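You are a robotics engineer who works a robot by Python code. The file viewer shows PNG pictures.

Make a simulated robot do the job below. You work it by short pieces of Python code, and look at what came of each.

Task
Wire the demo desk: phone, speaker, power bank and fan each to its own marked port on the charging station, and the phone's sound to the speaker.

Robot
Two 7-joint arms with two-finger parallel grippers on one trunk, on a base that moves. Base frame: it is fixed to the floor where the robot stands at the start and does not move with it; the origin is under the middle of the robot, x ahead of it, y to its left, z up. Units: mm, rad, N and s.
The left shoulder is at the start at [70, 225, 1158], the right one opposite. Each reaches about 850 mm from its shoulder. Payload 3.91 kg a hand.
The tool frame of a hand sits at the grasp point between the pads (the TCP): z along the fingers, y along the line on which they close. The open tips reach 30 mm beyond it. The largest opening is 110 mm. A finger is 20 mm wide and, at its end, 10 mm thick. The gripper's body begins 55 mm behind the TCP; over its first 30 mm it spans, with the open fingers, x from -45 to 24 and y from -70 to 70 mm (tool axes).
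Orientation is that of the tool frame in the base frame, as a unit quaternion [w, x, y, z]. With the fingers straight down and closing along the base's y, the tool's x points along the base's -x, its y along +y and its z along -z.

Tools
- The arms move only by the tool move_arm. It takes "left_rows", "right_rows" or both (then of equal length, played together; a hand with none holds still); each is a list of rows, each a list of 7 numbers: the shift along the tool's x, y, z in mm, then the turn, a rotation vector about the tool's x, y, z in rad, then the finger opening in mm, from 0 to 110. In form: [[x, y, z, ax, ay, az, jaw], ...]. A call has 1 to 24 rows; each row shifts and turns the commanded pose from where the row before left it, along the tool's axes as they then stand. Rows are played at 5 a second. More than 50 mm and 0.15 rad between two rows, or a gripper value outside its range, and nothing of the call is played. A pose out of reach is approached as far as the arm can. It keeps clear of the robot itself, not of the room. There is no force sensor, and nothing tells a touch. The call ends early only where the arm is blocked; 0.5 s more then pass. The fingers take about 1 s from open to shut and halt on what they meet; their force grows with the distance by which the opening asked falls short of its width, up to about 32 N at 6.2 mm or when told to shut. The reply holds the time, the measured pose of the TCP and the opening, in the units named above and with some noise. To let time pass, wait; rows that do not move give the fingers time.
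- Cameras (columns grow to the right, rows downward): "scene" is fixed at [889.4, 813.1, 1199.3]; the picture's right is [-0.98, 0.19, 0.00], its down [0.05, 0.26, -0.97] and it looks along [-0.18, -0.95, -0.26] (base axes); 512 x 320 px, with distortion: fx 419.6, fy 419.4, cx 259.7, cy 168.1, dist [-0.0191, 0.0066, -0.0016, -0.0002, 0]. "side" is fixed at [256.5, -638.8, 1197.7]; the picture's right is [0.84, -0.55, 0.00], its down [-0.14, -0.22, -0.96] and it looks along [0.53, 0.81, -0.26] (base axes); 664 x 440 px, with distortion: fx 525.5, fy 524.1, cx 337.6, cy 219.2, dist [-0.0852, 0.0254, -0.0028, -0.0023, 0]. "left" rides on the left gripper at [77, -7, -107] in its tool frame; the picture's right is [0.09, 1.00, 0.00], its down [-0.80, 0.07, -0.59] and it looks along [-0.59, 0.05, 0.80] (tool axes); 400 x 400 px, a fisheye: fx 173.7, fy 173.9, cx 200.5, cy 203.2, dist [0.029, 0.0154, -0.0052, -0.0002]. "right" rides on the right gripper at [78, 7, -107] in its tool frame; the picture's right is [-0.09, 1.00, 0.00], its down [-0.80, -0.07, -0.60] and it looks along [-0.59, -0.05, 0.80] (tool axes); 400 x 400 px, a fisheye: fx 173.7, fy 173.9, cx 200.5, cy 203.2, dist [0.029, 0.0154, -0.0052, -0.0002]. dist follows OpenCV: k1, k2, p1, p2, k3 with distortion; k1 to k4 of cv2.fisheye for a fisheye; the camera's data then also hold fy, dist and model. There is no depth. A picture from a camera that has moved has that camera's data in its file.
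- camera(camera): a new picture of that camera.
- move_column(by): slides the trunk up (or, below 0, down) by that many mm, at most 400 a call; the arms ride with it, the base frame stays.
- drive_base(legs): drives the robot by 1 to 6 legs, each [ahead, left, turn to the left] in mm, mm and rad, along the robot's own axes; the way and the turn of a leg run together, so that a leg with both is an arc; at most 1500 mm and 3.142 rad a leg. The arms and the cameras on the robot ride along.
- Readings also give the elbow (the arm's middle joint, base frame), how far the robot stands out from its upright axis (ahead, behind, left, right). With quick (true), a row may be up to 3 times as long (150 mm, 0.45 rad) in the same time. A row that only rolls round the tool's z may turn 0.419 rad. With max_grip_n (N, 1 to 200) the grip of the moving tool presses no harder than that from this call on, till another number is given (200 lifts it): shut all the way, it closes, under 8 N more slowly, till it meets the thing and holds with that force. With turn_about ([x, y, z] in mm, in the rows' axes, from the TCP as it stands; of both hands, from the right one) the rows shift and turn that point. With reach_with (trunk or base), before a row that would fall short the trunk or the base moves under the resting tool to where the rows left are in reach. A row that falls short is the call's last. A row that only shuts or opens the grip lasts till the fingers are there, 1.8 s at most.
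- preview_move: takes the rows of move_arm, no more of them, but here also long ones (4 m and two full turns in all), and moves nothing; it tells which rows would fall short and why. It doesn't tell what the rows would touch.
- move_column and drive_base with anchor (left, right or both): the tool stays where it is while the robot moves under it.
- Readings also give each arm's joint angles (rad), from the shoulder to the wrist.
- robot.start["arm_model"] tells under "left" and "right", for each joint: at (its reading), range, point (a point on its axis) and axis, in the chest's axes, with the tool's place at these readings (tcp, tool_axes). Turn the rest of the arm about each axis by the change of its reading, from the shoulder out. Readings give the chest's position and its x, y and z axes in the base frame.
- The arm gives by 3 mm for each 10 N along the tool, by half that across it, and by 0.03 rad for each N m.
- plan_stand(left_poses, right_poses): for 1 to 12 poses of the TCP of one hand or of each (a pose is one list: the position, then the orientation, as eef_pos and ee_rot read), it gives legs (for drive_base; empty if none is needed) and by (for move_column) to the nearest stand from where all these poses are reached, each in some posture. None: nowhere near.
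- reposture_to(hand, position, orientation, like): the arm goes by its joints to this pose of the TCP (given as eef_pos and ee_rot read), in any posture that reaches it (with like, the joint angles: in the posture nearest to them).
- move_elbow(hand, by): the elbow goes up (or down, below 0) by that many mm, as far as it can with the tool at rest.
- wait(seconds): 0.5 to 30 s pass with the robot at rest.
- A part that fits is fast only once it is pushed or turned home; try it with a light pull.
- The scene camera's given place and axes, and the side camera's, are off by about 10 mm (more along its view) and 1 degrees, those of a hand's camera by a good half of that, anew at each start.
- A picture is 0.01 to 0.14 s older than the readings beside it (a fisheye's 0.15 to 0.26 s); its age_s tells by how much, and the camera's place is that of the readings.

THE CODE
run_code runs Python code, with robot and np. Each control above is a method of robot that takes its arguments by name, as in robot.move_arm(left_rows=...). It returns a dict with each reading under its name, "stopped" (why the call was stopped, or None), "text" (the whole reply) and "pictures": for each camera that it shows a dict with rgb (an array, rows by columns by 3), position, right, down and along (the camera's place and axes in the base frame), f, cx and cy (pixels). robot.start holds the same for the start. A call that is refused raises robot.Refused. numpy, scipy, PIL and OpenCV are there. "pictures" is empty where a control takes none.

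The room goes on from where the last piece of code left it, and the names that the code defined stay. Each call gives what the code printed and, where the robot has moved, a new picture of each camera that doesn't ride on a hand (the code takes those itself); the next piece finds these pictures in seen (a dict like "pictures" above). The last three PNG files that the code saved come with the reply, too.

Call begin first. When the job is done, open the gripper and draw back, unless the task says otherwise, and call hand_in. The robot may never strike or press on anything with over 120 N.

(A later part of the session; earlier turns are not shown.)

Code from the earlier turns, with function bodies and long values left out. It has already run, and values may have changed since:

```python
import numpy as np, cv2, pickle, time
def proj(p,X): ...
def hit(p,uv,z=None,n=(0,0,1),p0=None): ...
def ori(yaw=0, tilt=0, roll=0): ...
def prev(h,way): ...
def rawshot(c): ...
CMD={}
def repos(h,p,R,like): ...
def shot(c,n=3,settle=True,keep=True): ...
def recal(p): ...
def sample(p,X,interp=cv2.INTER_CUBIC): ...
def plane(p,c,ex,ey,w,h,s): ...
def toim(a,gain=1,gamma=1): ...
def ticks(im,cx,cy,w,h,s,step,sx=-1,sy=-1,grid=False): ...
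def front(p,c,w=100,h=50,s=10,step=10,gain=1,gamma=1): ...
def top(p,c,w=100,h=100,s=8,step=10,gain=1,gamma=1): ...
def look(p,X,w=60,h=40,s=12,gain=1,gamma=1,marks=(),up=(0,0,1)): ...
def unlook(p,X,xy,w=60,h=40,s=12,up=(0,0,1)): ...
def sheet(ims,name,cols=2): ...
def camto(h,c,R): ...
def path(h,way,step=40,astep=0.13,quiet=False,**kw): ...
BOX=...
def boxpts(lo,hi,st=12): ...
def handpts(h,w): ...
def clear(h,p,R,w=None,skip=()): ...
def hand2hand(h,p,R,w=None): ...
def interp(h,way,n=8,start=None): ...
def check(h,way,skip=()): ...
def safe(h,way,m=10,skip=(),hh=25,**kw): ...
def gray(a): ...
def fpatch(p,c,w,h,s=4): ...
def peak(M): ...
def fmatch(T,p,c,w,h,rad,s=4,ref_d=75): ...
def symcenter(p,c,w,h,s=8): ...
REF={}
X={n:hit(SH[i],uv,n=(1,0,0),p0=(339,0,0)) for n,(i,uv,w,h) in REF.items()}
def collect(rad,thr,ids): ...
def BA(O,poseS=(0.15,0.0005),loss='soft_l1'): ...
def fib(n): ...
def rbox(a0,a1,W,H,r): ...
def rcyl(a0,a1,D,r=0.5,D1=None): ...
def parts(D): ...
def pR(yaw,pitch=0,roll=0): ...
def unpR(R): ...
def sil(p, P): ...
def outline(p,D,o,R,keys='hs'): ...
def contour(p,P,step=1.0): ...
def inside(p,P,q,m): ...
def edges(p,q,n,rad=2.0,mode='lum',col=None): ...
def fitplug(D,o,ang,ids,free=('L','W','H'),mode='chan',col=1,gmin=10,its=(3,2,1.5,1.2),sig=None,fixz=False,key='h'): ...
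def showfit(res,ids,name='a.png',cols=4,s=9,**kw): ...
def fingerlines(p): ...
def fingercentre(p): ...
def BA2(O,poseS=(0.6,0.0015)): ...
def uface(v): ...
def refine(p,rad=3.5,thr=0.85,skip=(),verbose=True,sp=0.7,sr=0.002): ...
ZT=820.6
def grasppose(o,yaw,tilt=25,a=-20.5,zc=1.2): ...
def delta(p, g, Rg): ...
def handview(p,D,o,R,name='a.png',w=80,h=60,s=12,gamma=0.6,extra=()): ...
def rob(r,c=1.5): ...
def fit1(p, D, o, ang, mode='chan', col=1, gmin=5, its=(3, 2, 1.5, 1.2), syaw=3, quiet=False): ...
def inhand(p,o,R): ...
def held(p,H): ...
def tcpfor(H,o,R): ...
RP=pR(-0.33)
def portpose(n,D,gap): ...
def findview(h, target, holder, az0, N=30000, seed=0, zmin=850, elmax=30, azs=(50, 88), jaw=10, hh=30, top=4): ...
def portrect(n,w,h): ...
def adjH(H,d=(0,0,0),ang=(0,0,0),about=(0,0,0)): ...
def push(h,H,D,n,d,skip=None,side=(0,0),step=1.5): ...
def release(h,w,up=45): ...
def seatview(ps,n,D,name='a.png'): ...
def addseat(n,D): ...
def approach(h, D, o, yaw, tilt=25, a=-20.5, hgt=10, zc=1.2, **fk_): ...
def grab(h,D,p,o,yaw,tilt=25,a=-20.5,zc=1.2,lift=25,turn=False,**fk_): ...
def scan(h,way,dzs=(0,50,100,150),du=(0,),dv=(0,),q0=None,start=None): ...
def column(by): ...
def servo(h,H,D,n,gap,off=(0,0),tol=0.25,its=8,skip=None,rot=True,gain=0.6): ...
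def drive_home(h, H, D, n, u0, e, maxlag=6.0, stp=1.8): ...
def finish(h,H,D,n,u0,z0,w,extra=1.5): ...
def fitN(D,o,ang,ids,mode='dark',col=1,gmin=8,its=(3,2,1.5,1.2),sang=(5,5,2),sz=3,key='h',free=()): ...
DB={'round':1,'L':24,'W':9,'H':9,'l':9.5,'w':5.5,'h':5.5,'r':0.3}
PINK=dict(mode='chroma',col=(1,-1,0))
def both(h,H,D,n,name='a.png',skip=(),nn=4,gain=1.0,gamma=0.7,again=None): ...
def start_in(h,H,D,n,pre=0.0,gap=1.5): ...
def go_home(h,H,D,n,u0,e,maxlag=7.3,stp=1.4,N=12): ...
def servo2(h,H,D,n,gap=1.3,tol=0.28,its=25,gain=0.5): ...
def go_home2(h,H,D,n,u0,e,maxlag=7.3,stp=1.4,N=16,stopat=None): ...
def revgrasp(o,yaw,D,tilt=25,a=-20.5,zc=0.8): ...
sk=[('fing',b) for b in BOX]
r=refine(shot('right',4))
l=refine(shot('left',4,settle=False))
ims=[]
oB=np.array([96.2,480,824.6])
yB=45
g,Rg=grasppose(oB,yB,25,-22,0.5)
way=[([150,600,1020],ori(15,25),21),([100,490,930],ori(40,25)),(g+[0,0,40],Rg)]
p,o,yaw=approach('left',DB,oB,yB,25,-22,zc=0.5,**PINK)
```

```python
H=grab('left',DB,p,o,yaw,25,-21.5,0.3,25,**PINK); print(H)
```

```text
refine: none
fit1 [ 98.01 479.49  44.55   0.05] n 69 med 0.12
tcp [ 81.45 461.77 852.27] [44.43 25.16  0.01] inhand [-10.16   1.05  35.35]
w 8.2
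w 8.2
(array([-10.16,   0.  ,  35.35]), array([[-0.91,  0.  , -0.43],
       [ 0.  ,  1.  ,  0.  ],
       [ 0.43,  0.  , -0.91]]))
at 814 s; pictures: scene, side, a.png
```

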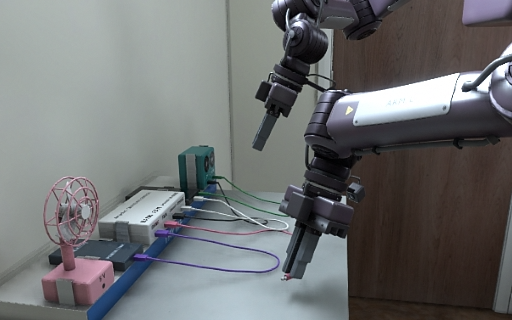

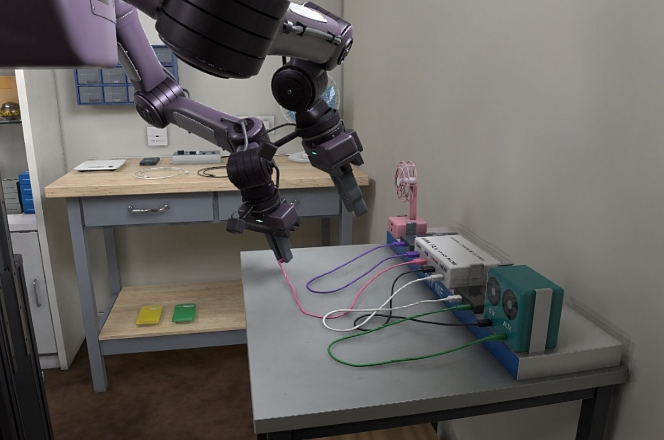

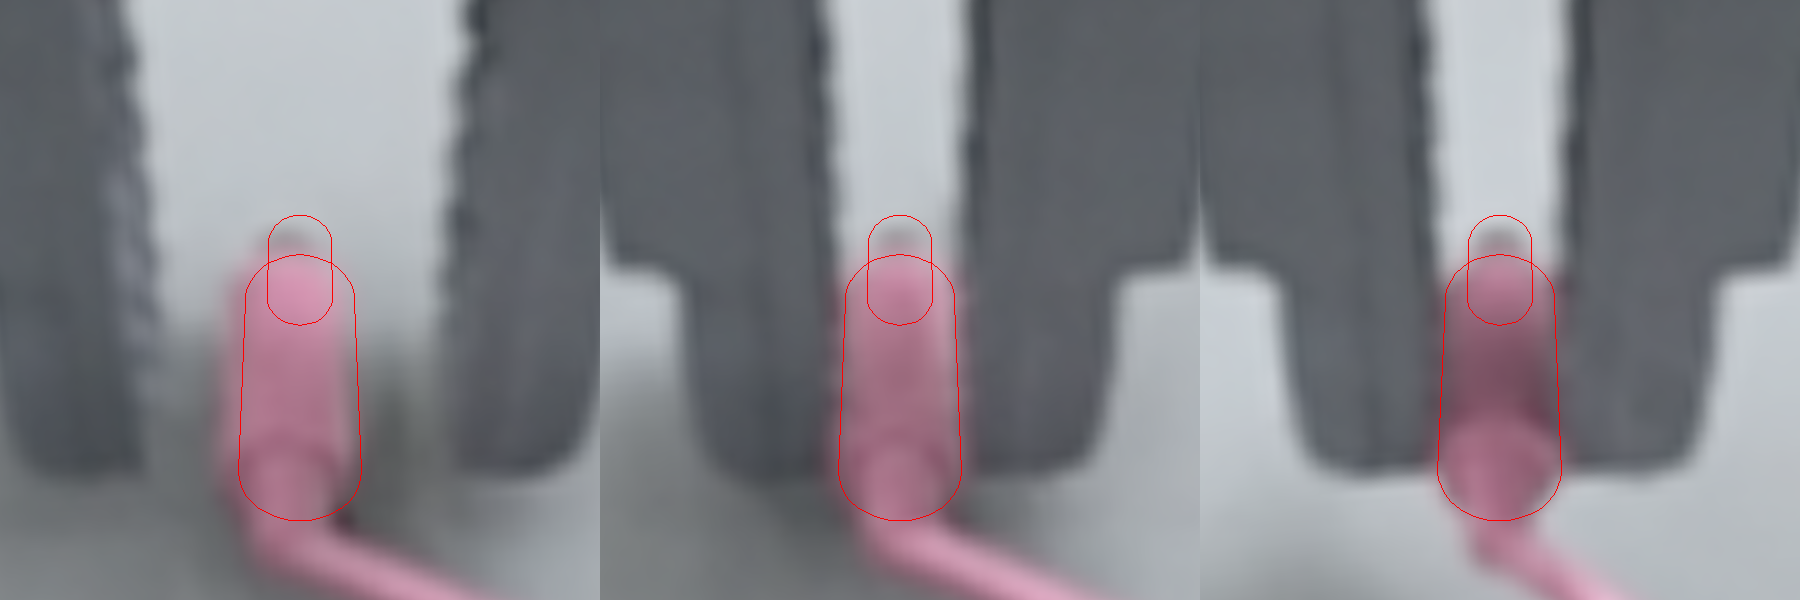

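```python
tp,tR=tcpfor(H,*portpose('fanB',DB,14)); print(tp)
safe('left',[([95,460,960],ori(40,25)),([130,520,1020],ori(20,25)),([170,573,1030],ori(0,25))],quiet=True,step=20)
column(-70)
safe('left',[([240,573,930],tR),(tp+[-12,0,5],tR),(tp,tR)],quiet=True,step=15)
for vw in([(375,460,957),ori(46,77,30)],[(350,455,965),ori(44,75,28)],[(335,450,965),ori(42,75,25)]):
    way=[([220,330,1020],ori(25,55,15),10),([290,400,1000],ori(40,70,25)),(vw[0],vw[1])]
    scan('right',way,dzs=(0,-50)); print(check('right',way),prev('right',way))
```

```text
[297.68 573.6  895.75]
None
left t 818.3 pos [169.45 572.8  959.3 ] ori [ 0.11 25.11  0.39] w 8.2 | err [-0.55 -0.2  -0.7 ] [ 0.39 -0.11  0.11] q [ 0.05 -0.03  0.36  1.92 -1.27 -1.46  0.92]
right t 818.3 pos [171.69 250.14 959.7 ] ori [10.23 25.2  -0.07] w 22.5 | err [ 1.69  0.14 -0.3 ] [-0.04 -0.21  0.23] q [ 1.    0.54 -1.32  1.79 -1.27 -0.84  2.37]
right du 0 dv 0 dz 0 err 0.0 margins [0.63 0.78 0.29] min 0.29 elbow z 1117
right du 0 dv 0 dz -50 err 0.0 margins [0.56 0.82 0.43] min 0.33 elbow z 1081
((12.1, 'body', 'station'), 40.0) every row is in reach
right du 0 dv 0 dz 0 err 0.0 margins [0.63 0.78 0.45] min 0.45 elbow z 1115
right du 0 dv 0 dz -50 err 0.0 margins [0.56 0.82 0.53] min 0.33 elbow z 1080
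((23.8, 'body', 'station'), 37.9) every row is in reach
right du 0 dv 0 dz 0 err 0.0 margins [0.63 0.78 0.5 ] min 0.5 elbow z 1113
right du 0 dv 0 dz -50 err 0.0 margins [0.56 0.82 0.57] min 0.33 elbow z 1076
((30.3, 'body', 'station'), 33.8) every row is in reach
at 821 s; pictures: scene, side
```

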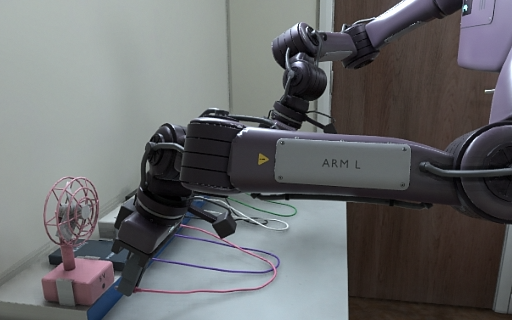

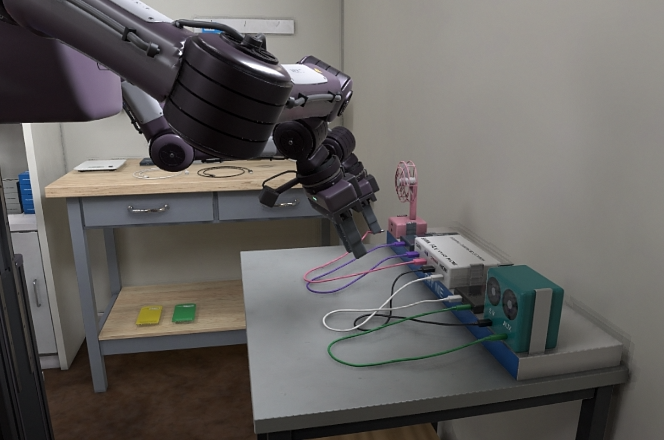

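```python
safe('right',[([220,330,1020],ori(25,55,15),10),([290,400,1000],ori(40,70,25)),([358,455,965],ori(44,75,28))],quiet=True)
e=servo('left',H,DB,'fanB',8,tol=0.5,its=3)
p,v=both('left',H,DB,'fanB',nn=5,gain=1.2)
```

```text
tip-port [-15.69  -0.21  -1.19] ang [-0.36  0.22  0.34] lm 2 cmd [297.68 573.6  895.75]
 tip-port [-8.48 -0.33  0.47] ang [-0.46  0.27  0.41] lm 2 cmd [304.88 573.69 896.46]
refine 476 d [-0.68  0.13 -1.3 ] [-0.11  0.04  0.1 ] {'tBANK': 0.08, 'tFAN': 0.14, 'fanB': 0.1}
refine 477 d [-0.1  -0.17 -0.33] [ 0.  0. -0.] {'tBANK': 0.01}
tip-port [-8.98  0.02 -0.1 ] ang [-0.37  0.25  0.28]
at 826 s; pictures: scene, side, a.png
```

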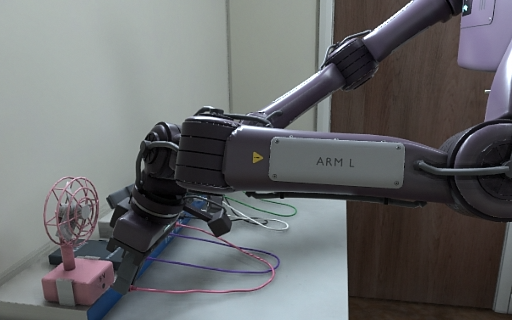

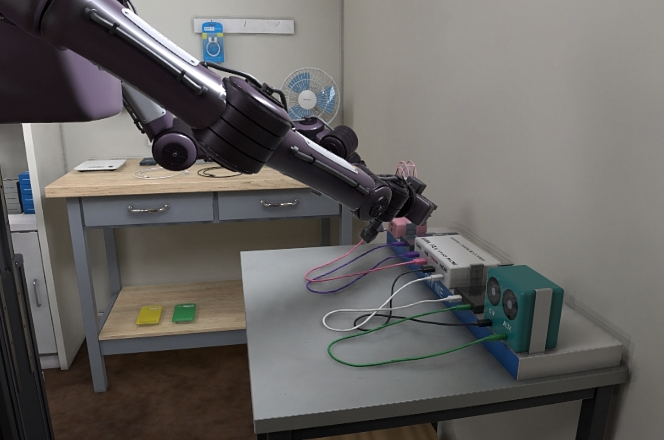

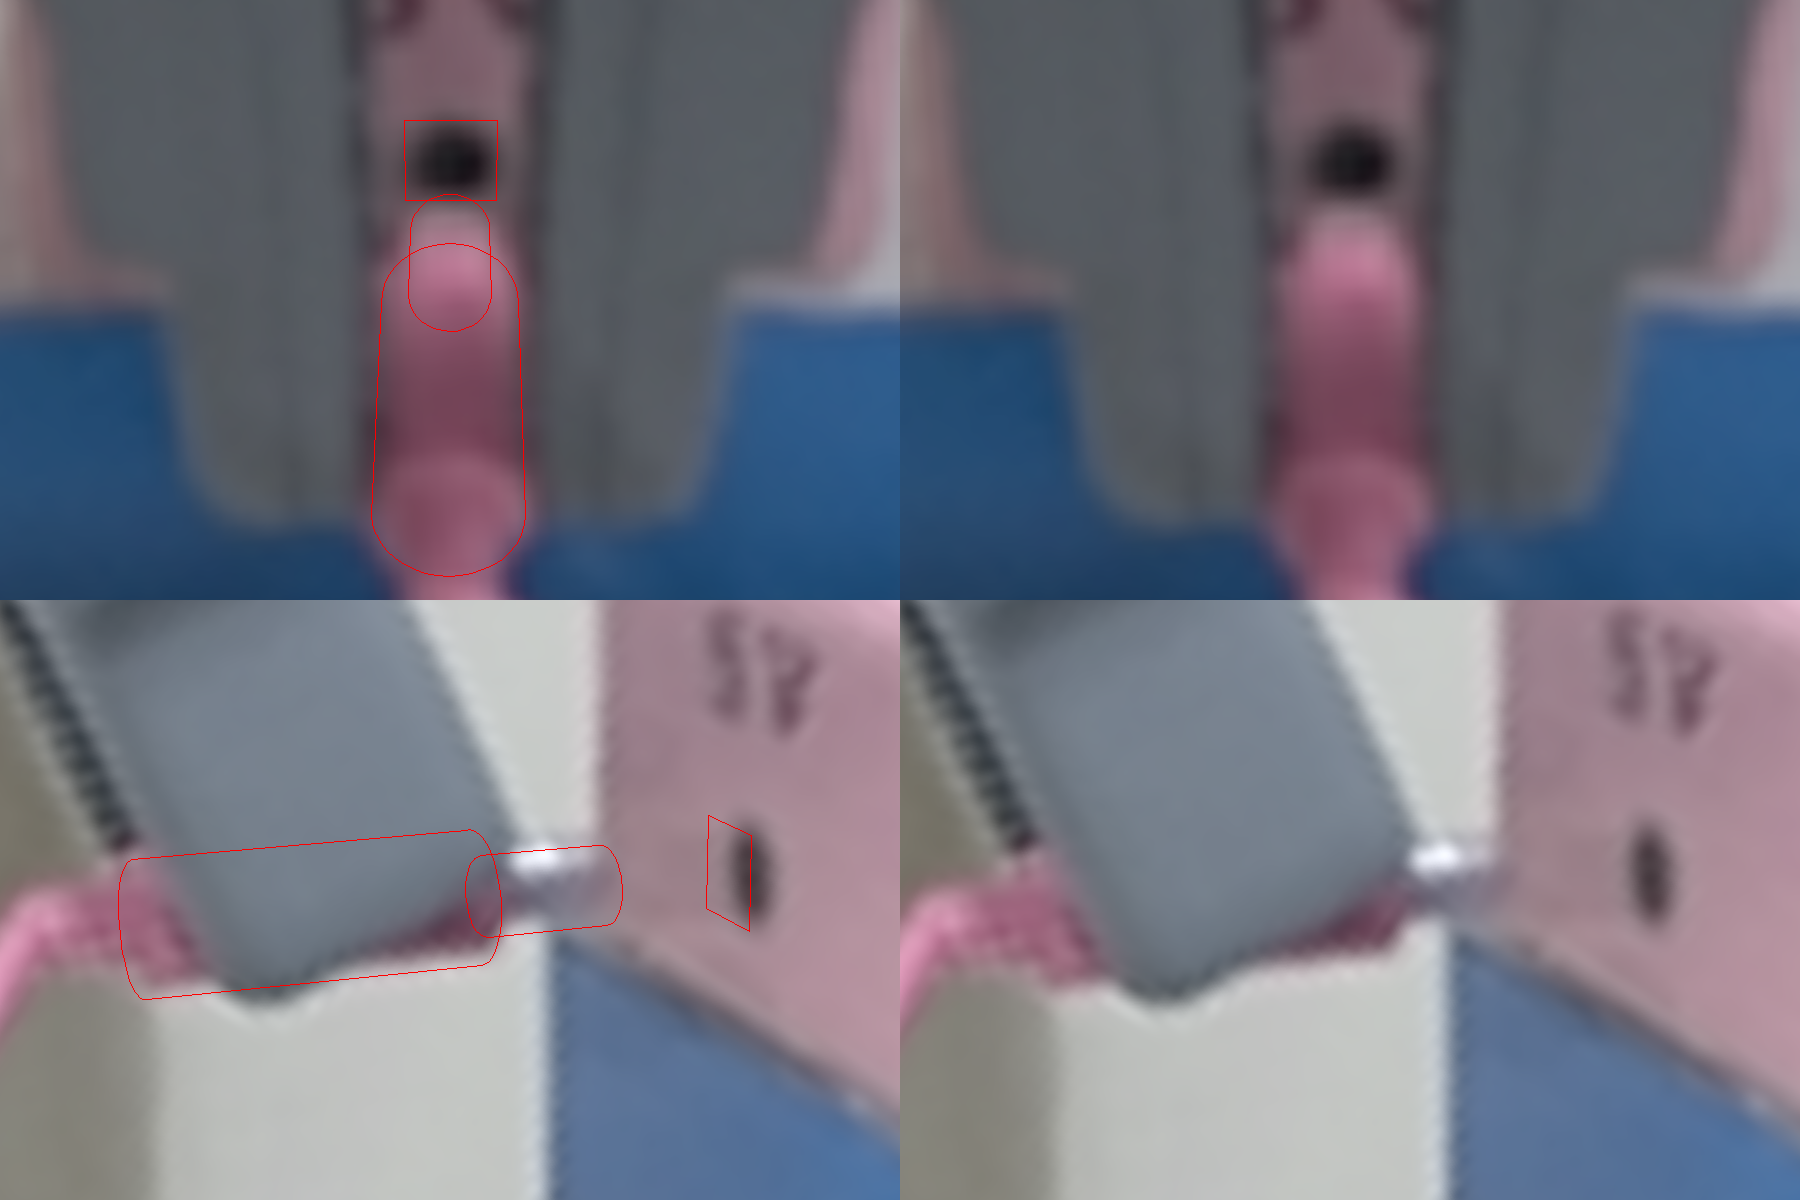

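```python
H=adjH(H,(-1.0,0,0.65),(0,0,0)); DB['l']=8.0
im=toim(plane(p,[346,540,872],(0,-1,0),(0,0,-1),220,70,8),1.3,0.8); ticks(im,540,872,220,70,8,10); im.save('b.png')
im=toim(plane(v,[346,540,872],(0,-1,0),(0,0,-1),220,70,8),1.3,0.8); ticks(im,540,872,220,70,8,10); im.save('c.png')
```

```text
at 826 s; pictures: b.png, c.png
```

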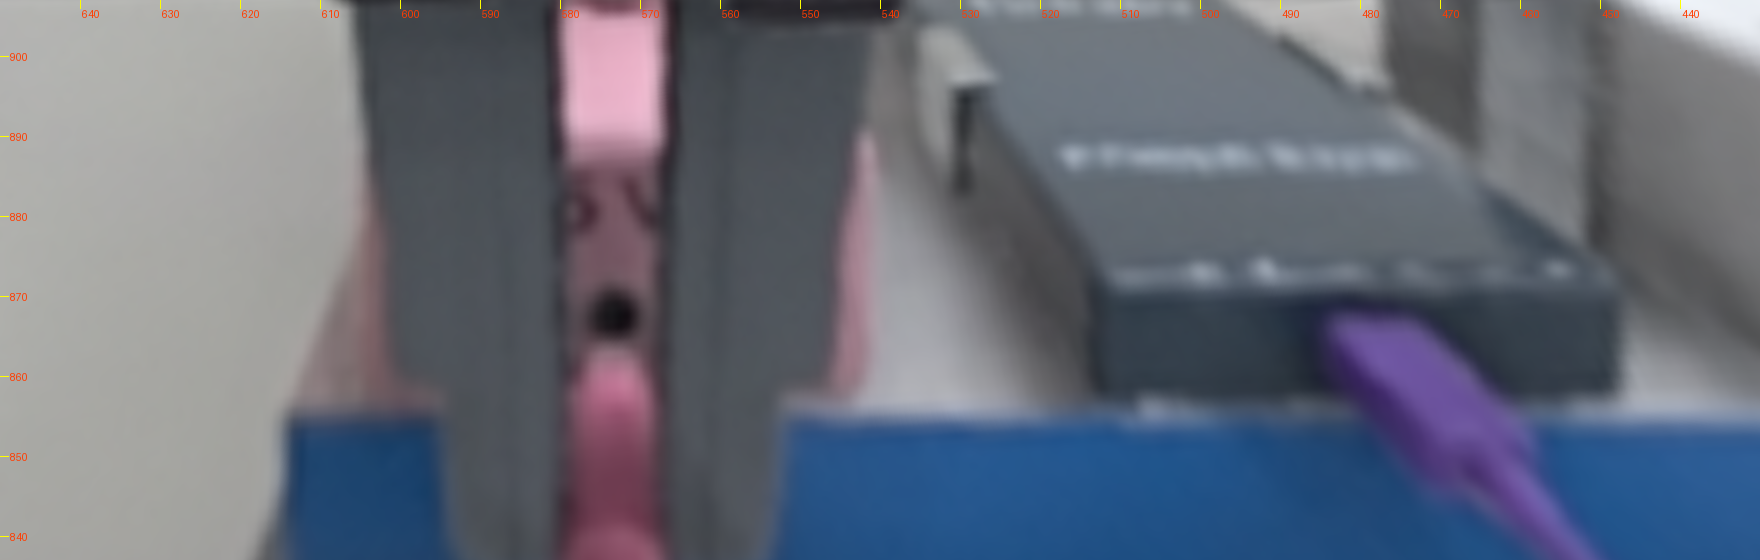

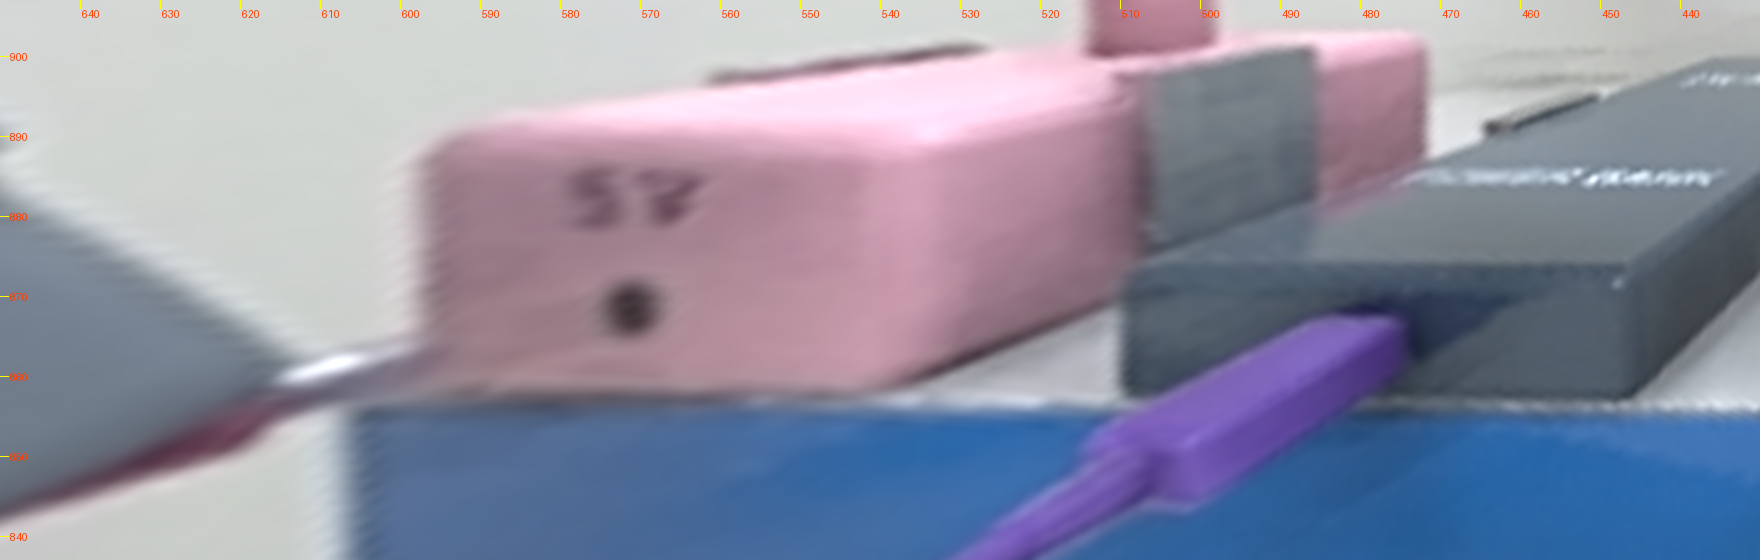

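```python
for n,(vv,zz,uu) in {'cR':(614.5,855,343.5),'cB1':(513,857.5,346),'cB2':(447.5,857.5,346)}.items():
    uv=proj(p,np.array([346,vv,zz]))[0]; X[n]=hit(p,uv,n=(1,0,0),p0=np.array([uu,0,0])); REF[n]=(p['id'],uv,11,11); print(n,X[n])
e=servo('left',H,DB,'fanB',6,tol=0.3,its=4,skip=('none',))
p,v=both('left',H,DB,'fanB',name='b.png',nn=5,gain=1.2)
e=servo('left',H,DB,'fanB',2.5,tol=0.25,its=8)
p,v=both('left',H,DB,'fanB',nn=5,gain=1.2,skip=('fanB',))
```

```text
cR [343.5  613.88 856.62]
cB1 [346.  513.  857.5]
cB2 [346.  447.5 857.5]
 tip-port [-11.04  -0.12   0.05] ang [-0.48  0.25  0.26] lm 7 cmd [304.88 573.69 896.46]
 tip-port [-6.78  0.05  0.84] ang [-0.49  0.21  0.25] lm 6 cmd [309.41 573.73 896.43]
 tip-port [-6.03 -0.36 -0.01] ang [-0.44  0.18  0.23] lm 5 cmd [309.89 573.7  895.93]
 tip-port [-6.04 -0.29 -0.06] ang [-0.46  0.17  0.23] lm 5 cmd [309.9  573.91 895.93]
refine 482 d [-1.04 -0.46 -0.6 ] [-0.17  0.03  0.02] {'tBANK': 0.12, 'tFAN': 0.12, 'cR': 0.03, 'cB1': 0.26, 'cB2': 0.11}
refine 483 d [-0.1  -0.17 -0.33] [ 0.  0. -0.] {'tBANK': 0.01}
tip-port [-6.07 -0.29 -0.08] ang [-0.45  0.18  0.22]
 tip-port [-6.01 -0.31 -0.02] ang [-0.46  0.18  0.24] lm 5 cmd [309.9  573.91 895.93]
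 tip-port [-2.82 -0.1   0.07] ang [-0.44  0.23  0.27] lm 5 cmd [312.91 574.08 895.94]
refine 486 d [-0.36 -1.2  -1.23] [-0.09  0.04  0.08] {'tBANK': 0.09, 'tFAN': 0.14, 'cR': 0.03, 'cB1': 0.14, 'cB2': 0.07}
refine 487 d [-0.11 -0.14 -0.35] [ 0.  0. -0.] {'tBANK': 0.01}
tip-port [-2.97 -0.06 -0.11] ang [-0.37  0.21  0.29]
at 832 s; pictures: scene, side, b.png, a.png
```

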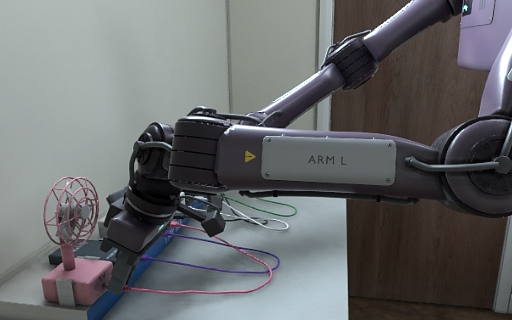

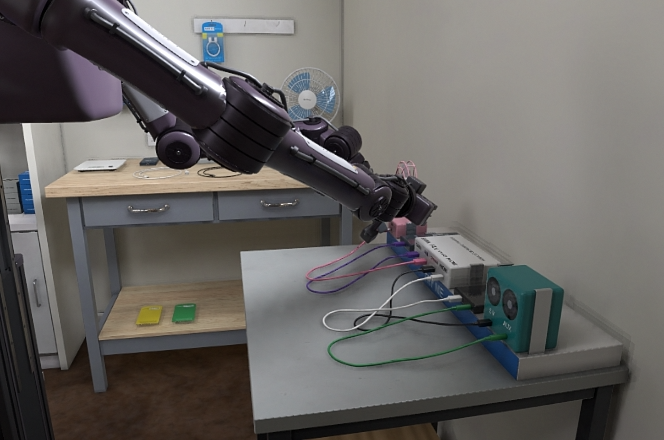

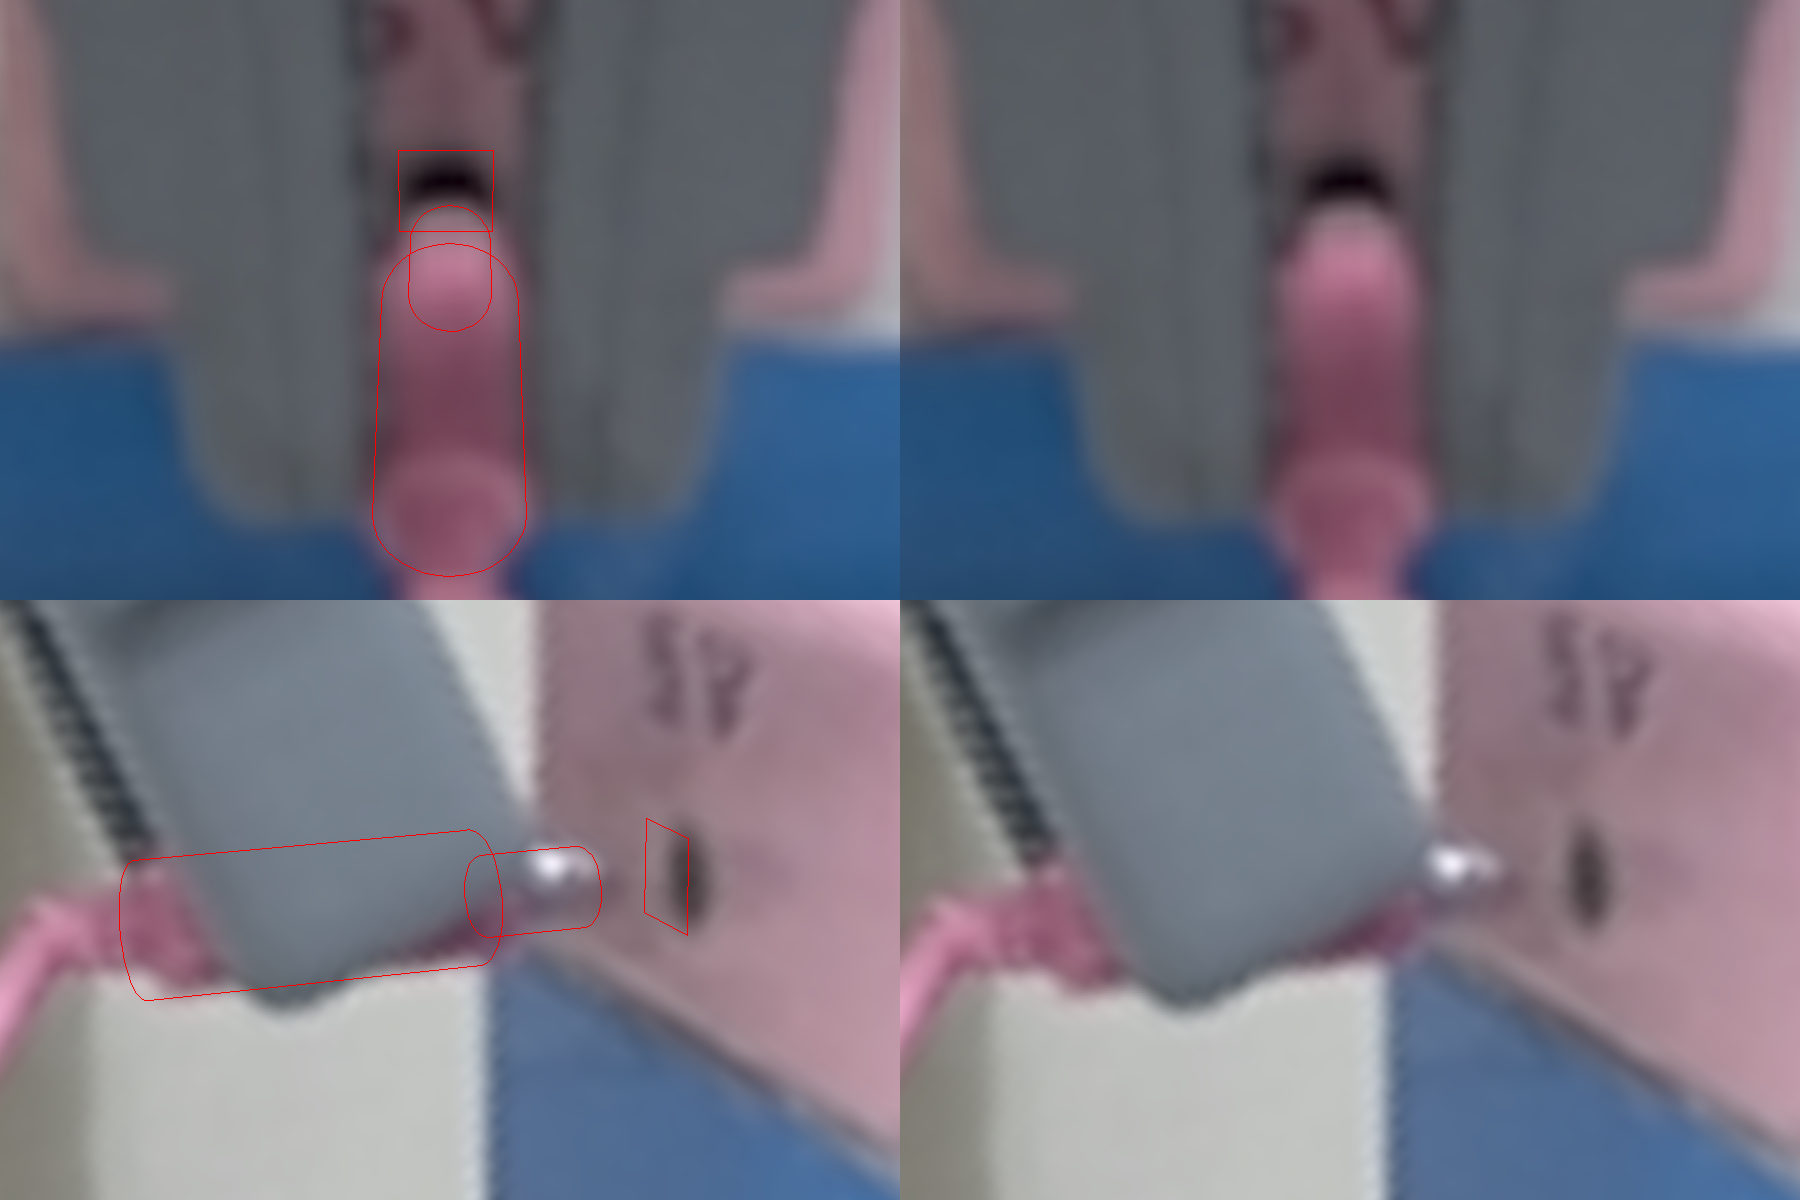

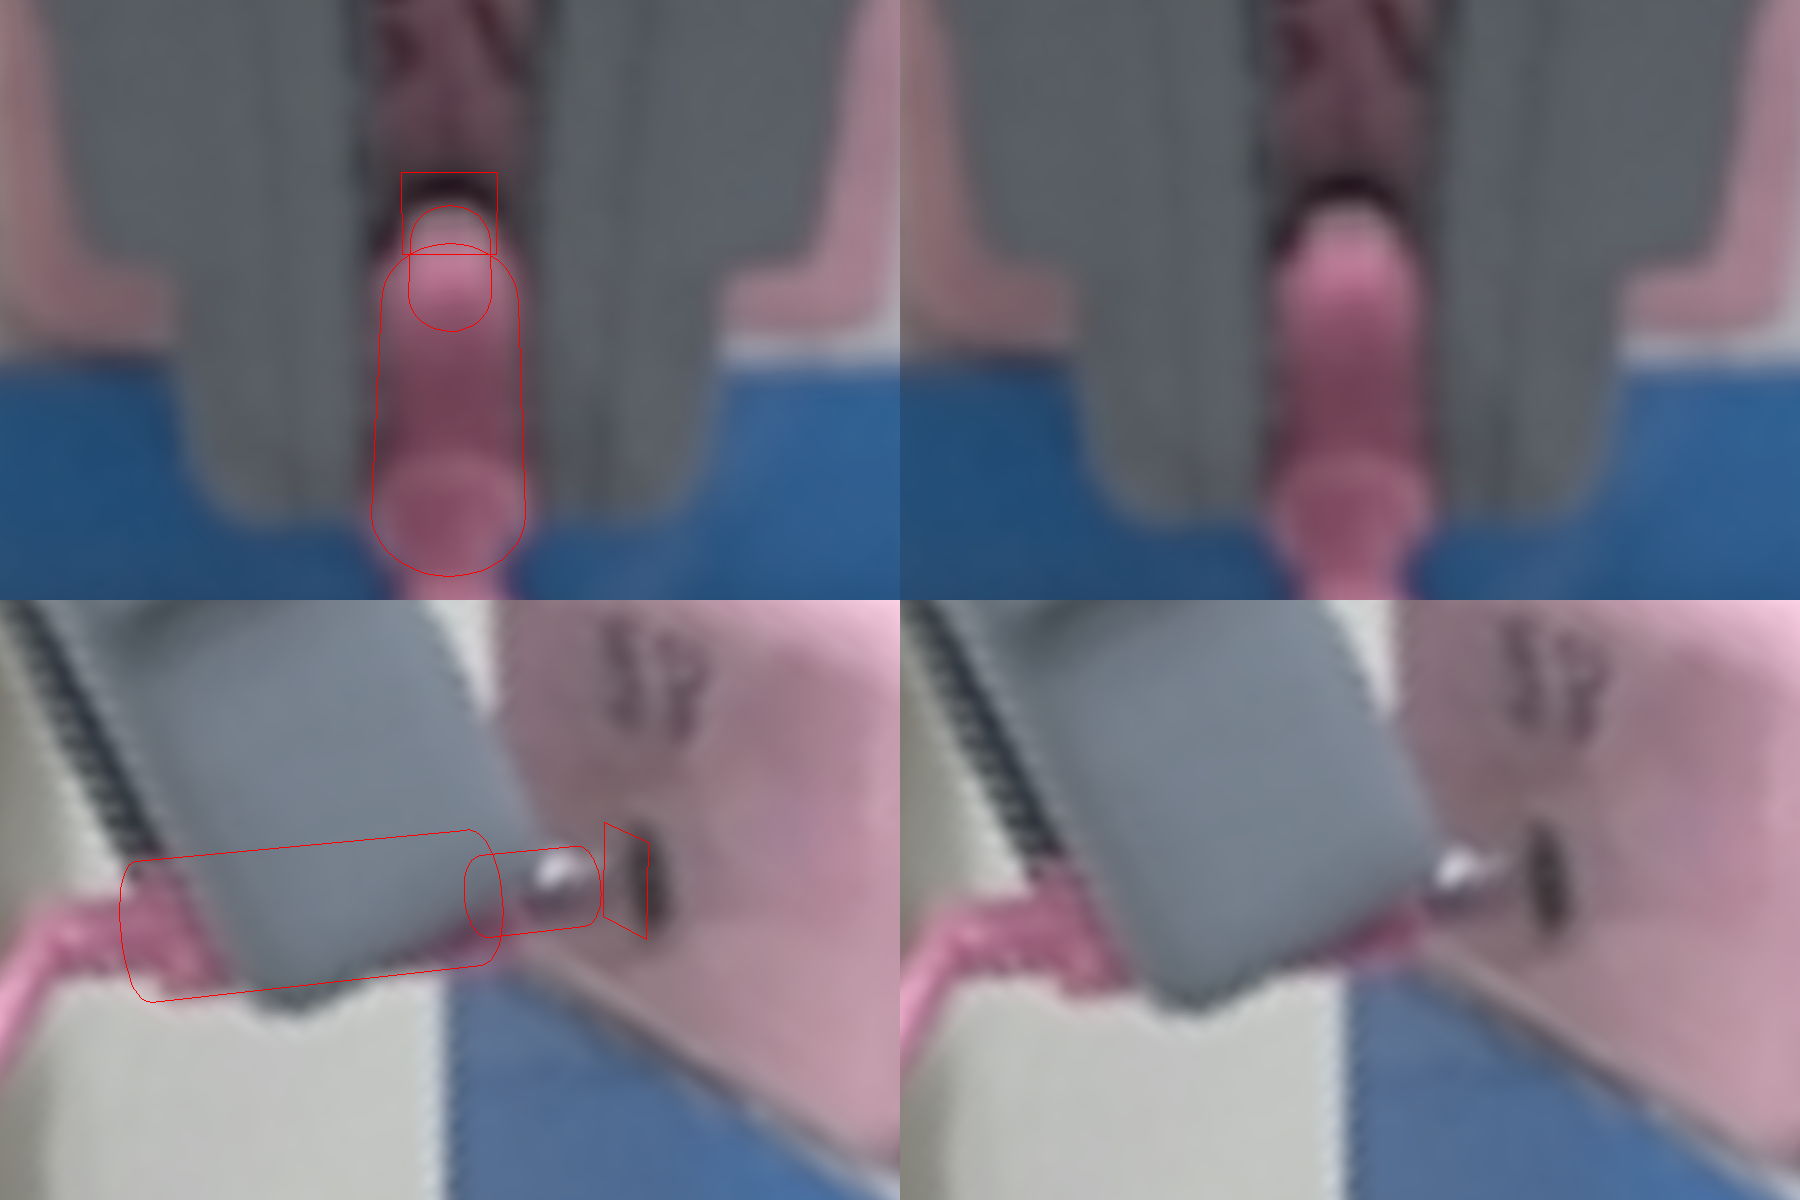

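```python
u0=CMD['left'][0][0]+2.9
e=push('left',H,DB,'fanB',2.2,side=(0.0,-0.05))
for k in range(10):
    last=e[0]
    e=push('left',H,DB,'fanB',1.3,side=(float(np.clip(-0.35*e[1],-.2,.2)),float(np.clip(-0.5*(e[2]+0.1),-.35,.35))))
    lag=CMD['left'][0][0]-u0-e[0]; print('lag',lag)
    if lag>6.2 or (lag>3.5 and e[0]<1.2) or e[0]>7.4: break
p,v=both('left',H,DB,'fanB',nn=4,gain=1.2,skip=('fanB',))
```

```text
push 2.2 tip-port [-0.78 -0.28 -0.45] ang [-0.29  0.28  0.31] lm 5 cmd [315.11 574.06 895.89] read-cmd [-0.92  1.13 -1.39] w 8.2
 push 1.3 tip-port [-0.23 -0.34 -0.52] ang [-0.24  0.06  0.29] lm 5 cmd [316.41 574.15 896.07] read-cmd [-1.08  0.64 -0.17] w 8.2
lag 0.8289495433272167
 push 1.3 tip-port [ 0.79 -0.08 -0.52] ang [-0.41 -0.07  0.27] lm 5 cmd [317.71 574.26 896.28] read-cmd [-1.94  0.49 -0.88] w 8.2
lag 1.1146013740561533
 push 1.3 tip-port [ 1.28 -0.22 -0.43] ang [-0.33 -0.18  0.33] lm 5 cmd [319.01 574.29 896.49] read-cmd [-1.81  0.94 -1.49] w 8.2
lag 1.9214894330951235
 push 1.3 tip-port [ 2.57 -0.08 -0.59] ang [-0.48 -0.24  0.29] lm 5 cmd [320.31 574.35 896.65] read-cmd [-3.15  0.96 -1.35] w 8.2
lag 1.9351694982486953
 push 1.3 tip-port [ 2.93 -0.1  -0.4 ] ang [-0.48 -0.3   0.33] lm 5 cmd [321.61 574.38 896.89] read-cmd [-4.    0.91 -1.59] w 8.2
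lag 2.868069686213944
 push 1.3 tip-port [ 3.43 -0.13 -0.48] ang [-0.53 -0.44  0.31] lm 5 cmd [322.91 574.4  897.04] read-cmd [-4.32  0.31 -2.04] w 8.2
lag 3.672020634377753
 push 1.3 tip-port [ 3.4  -0.22 -0.28] ang [-0.33 -0.61  0.46] lm 5 cmd [324.21 574.44 897.23] read-cmd [-5.35  0.16 -2.13] w 8.2
lag 5.002985631430789
left t 839.9 pos [319.36 574.69 895.9 ] ori [-0.55 24.4   0.51] w 8.2 | err [-6.15  0.19 -1.42] [ 0.52  0.76 -0.22] q [ 0.44  0.29 -0.13  1.23 -0.68 -1.1   0.74]
 push 1.3 tip-port [ 3.78 -0.07 -0.5 ] ang [-0.51 -0.72  0.34] lm 5 cmd [325.51 574.51 897.32] read-cmd [-6.06  0.22 -1.42] w 8.2
lag 5.9205060308616115
 push 1.3 tip-port [ 7.08 -0.28 -0.51] ang [-0.24 -0.56  0.36] lm 5 cmd [326.81 574.53 897.52] read-cmd [-3.82  0.78 -0.32] w 8.2
lag 3.926966872392014
 push 1.3 tip-port [ 7.69 -0.24 -0.58] ang [-0.38 -0.6   0.3 ] lm 5 cmd [328.11 574.62 897.72] read-cmd [-4.62  0.78 -0.52] w 8.2
lag 4.610912044991985
refine 499 d [-0.31 -0.58 -1.37] [-0.16  0.04  0.23] {'tBANK': 0.06, 'tFAN': 0.14, 'cR': 0.06, 'cB1': 0.2, 'cB2': 0.14}
refine 500 d [ 0.3  -1.32  0.36] [-0.06 -0.01  0.02] {'tBANK': 0.02}
tip-port [ 7.69 -0.23 -0.6 ] ang [-0.39 -0.6   0.28]
at 843 s; pictures: scene, side, a.png
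```

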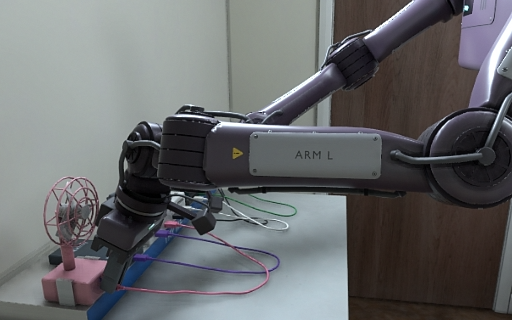

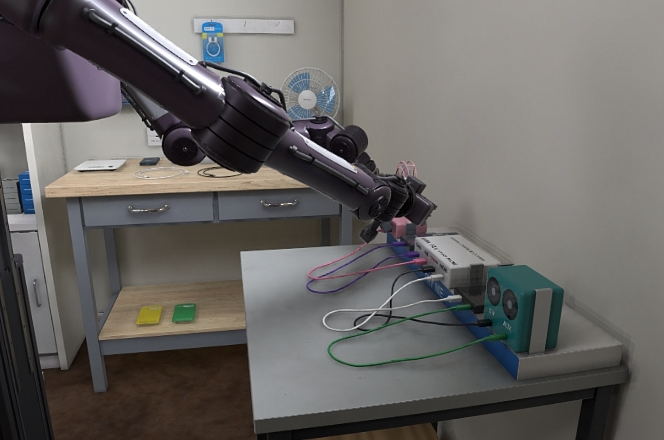

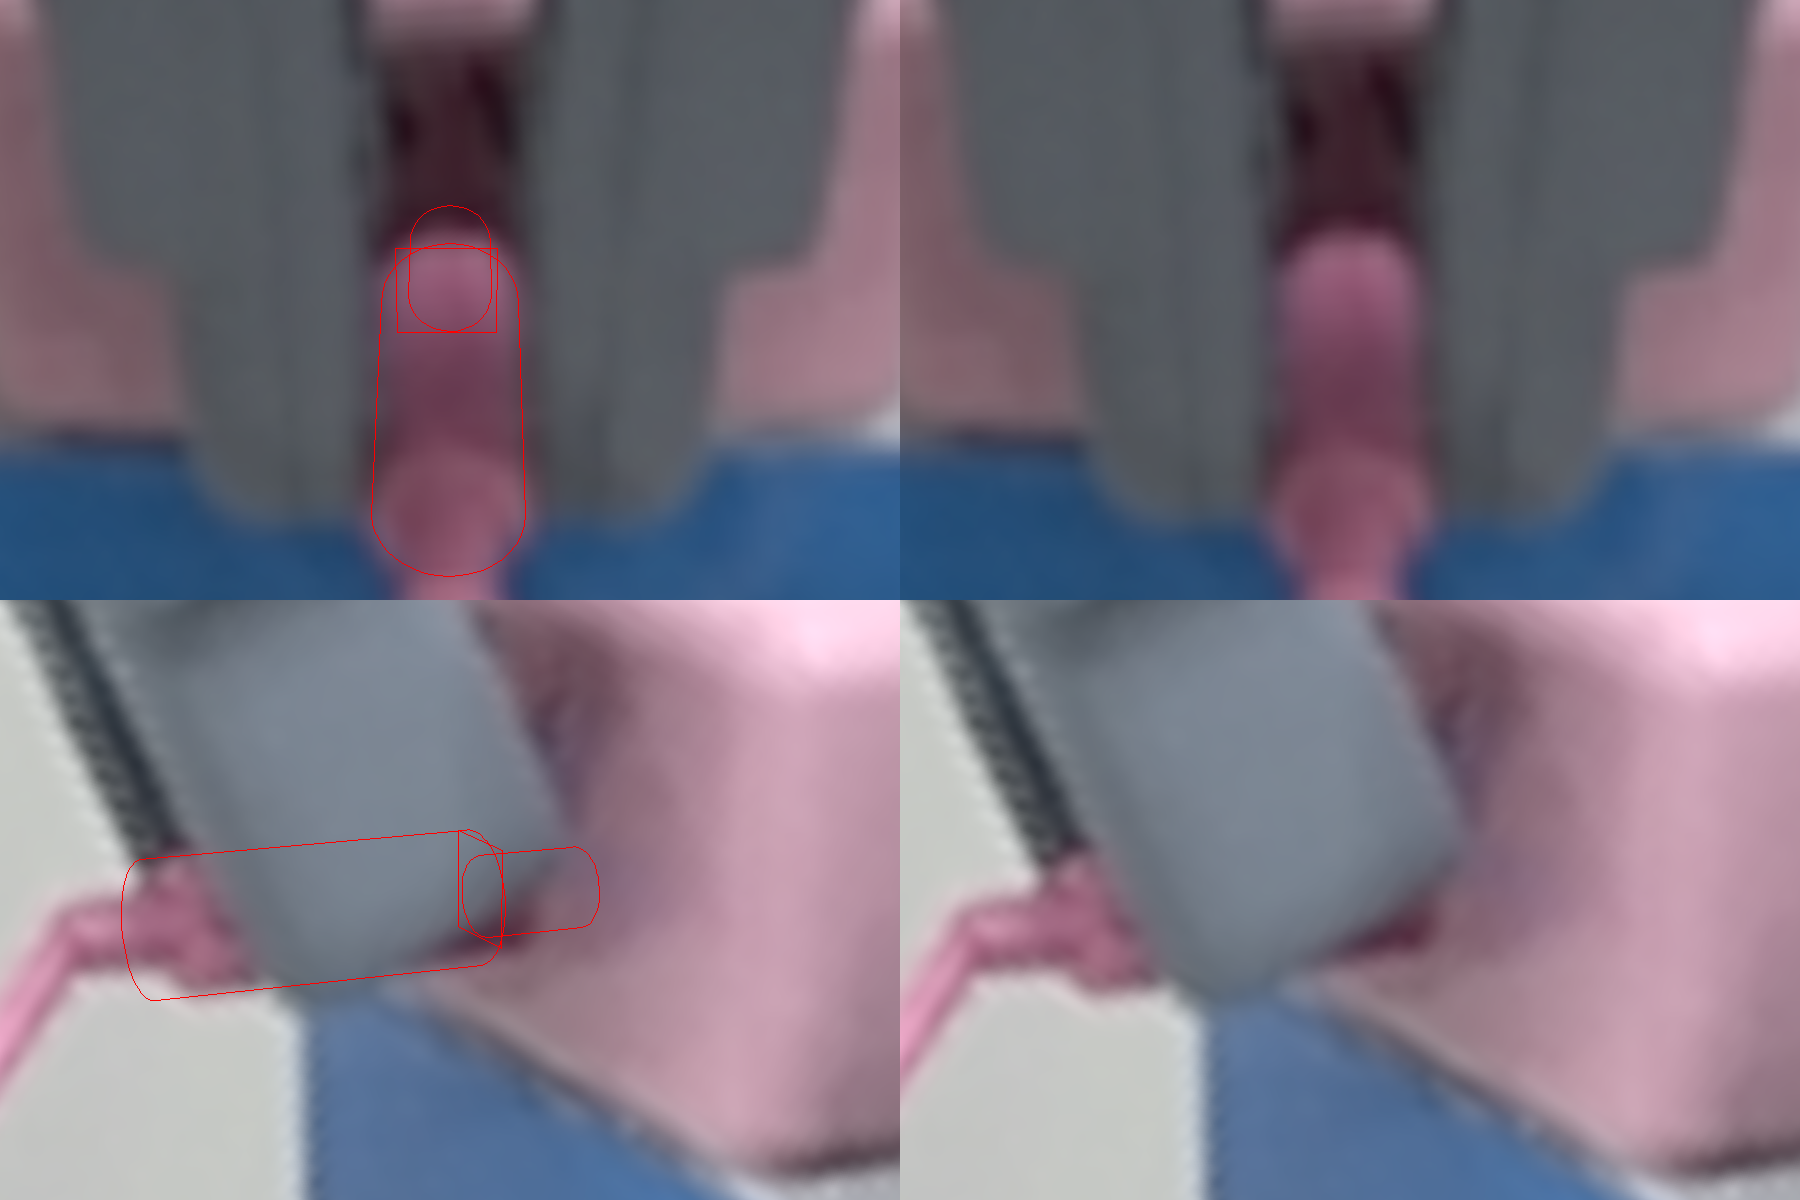

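```python
for k in range(5):
    last=e[0]
    e=push('left',H,DB,'fanB',1.1,side=(0,-0.3 if k<3 else 0))
    lag=CMD['left'][0][0]-u0-e[0]; print('lag',lag)
    if lag>6.8: break
p,v=both('left',H,DB,'fanB',nn=4,gain=1.2,skip=('fanB',))
```

```text
left t 843.2 pos [323.16 575.15 896.  ] ori [-0.49 24.45  0.27] w 8.2 | err [-6.05  0.54 -1.42] [ 0.28  0.71 -0.16] q [ 0.45  0.29 -0.13  1.21 -0.67 -1.09  0.73]
 push 1.1 tip-port [ 8.13 -0.09 -0.66] ang [-0.46 -0.64  0.23] lm 5 cmd [329.21 574.61 897.42] read-cmd [-6.05  0.54 -1.42] w 8.2
lag 5.276191919490902
left t 844.1 pos [323.2  575.06 896.1 ] ori [-0.58 24.42  0.41] w 8.2 | err [-7.11  0.46 -1.02] [ 0.41  0.74 -0.24] q [ 0.46  0.29 -0.14  1.2  -0.67 -1.09  0.73]
 push 1.1 tip-port [ 8.07 -0.22 -0.52] ang [-0.36 -0.85  0.41] lm 5 cmd [330.31 574.6  897.12] read-cmd [-7.02  0.49 -1.02] w 8.2
lag 6.432197029658681
left t 845.0 pos [323.42 575.04 896.  ] ori [-0.56 24.29  0.38] w 8.2 | err [-7.99  0.45 -0.82] [ 0.38  0.87 -0.23] q [ 0.46  0.29 -0.14  1.19 -0.67 -1.09  0.73]
 push 1.1 tip-port [ 8.26 -0.12 -0.84] ang [-0.42 -0.94  0.4 ] lm 5 cmd [331.41 574.6  896.82] read-cmd [-7.99  0.45 -0.92] w 8.2
lag 7.345686731326444
refine 504 d [-0.43 -0.43 -1.3 ] [-0.23  0.02  0.15] {'tBANK': 0.13, 'tFAN': 0.13, 'cR': 0.12, 'cB1': 0.08, 'cB2': 0.09}
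refine 505 d [-0.07 -1.54 -0.72] [-0.04 -0.    0.01] {'tBANK': 0.03}
tip-port [ 8.32 -0.09 -0.92] ang [-0.43 -0.95  0.39]
at 846 s; pictures: scene, side, a.png
```

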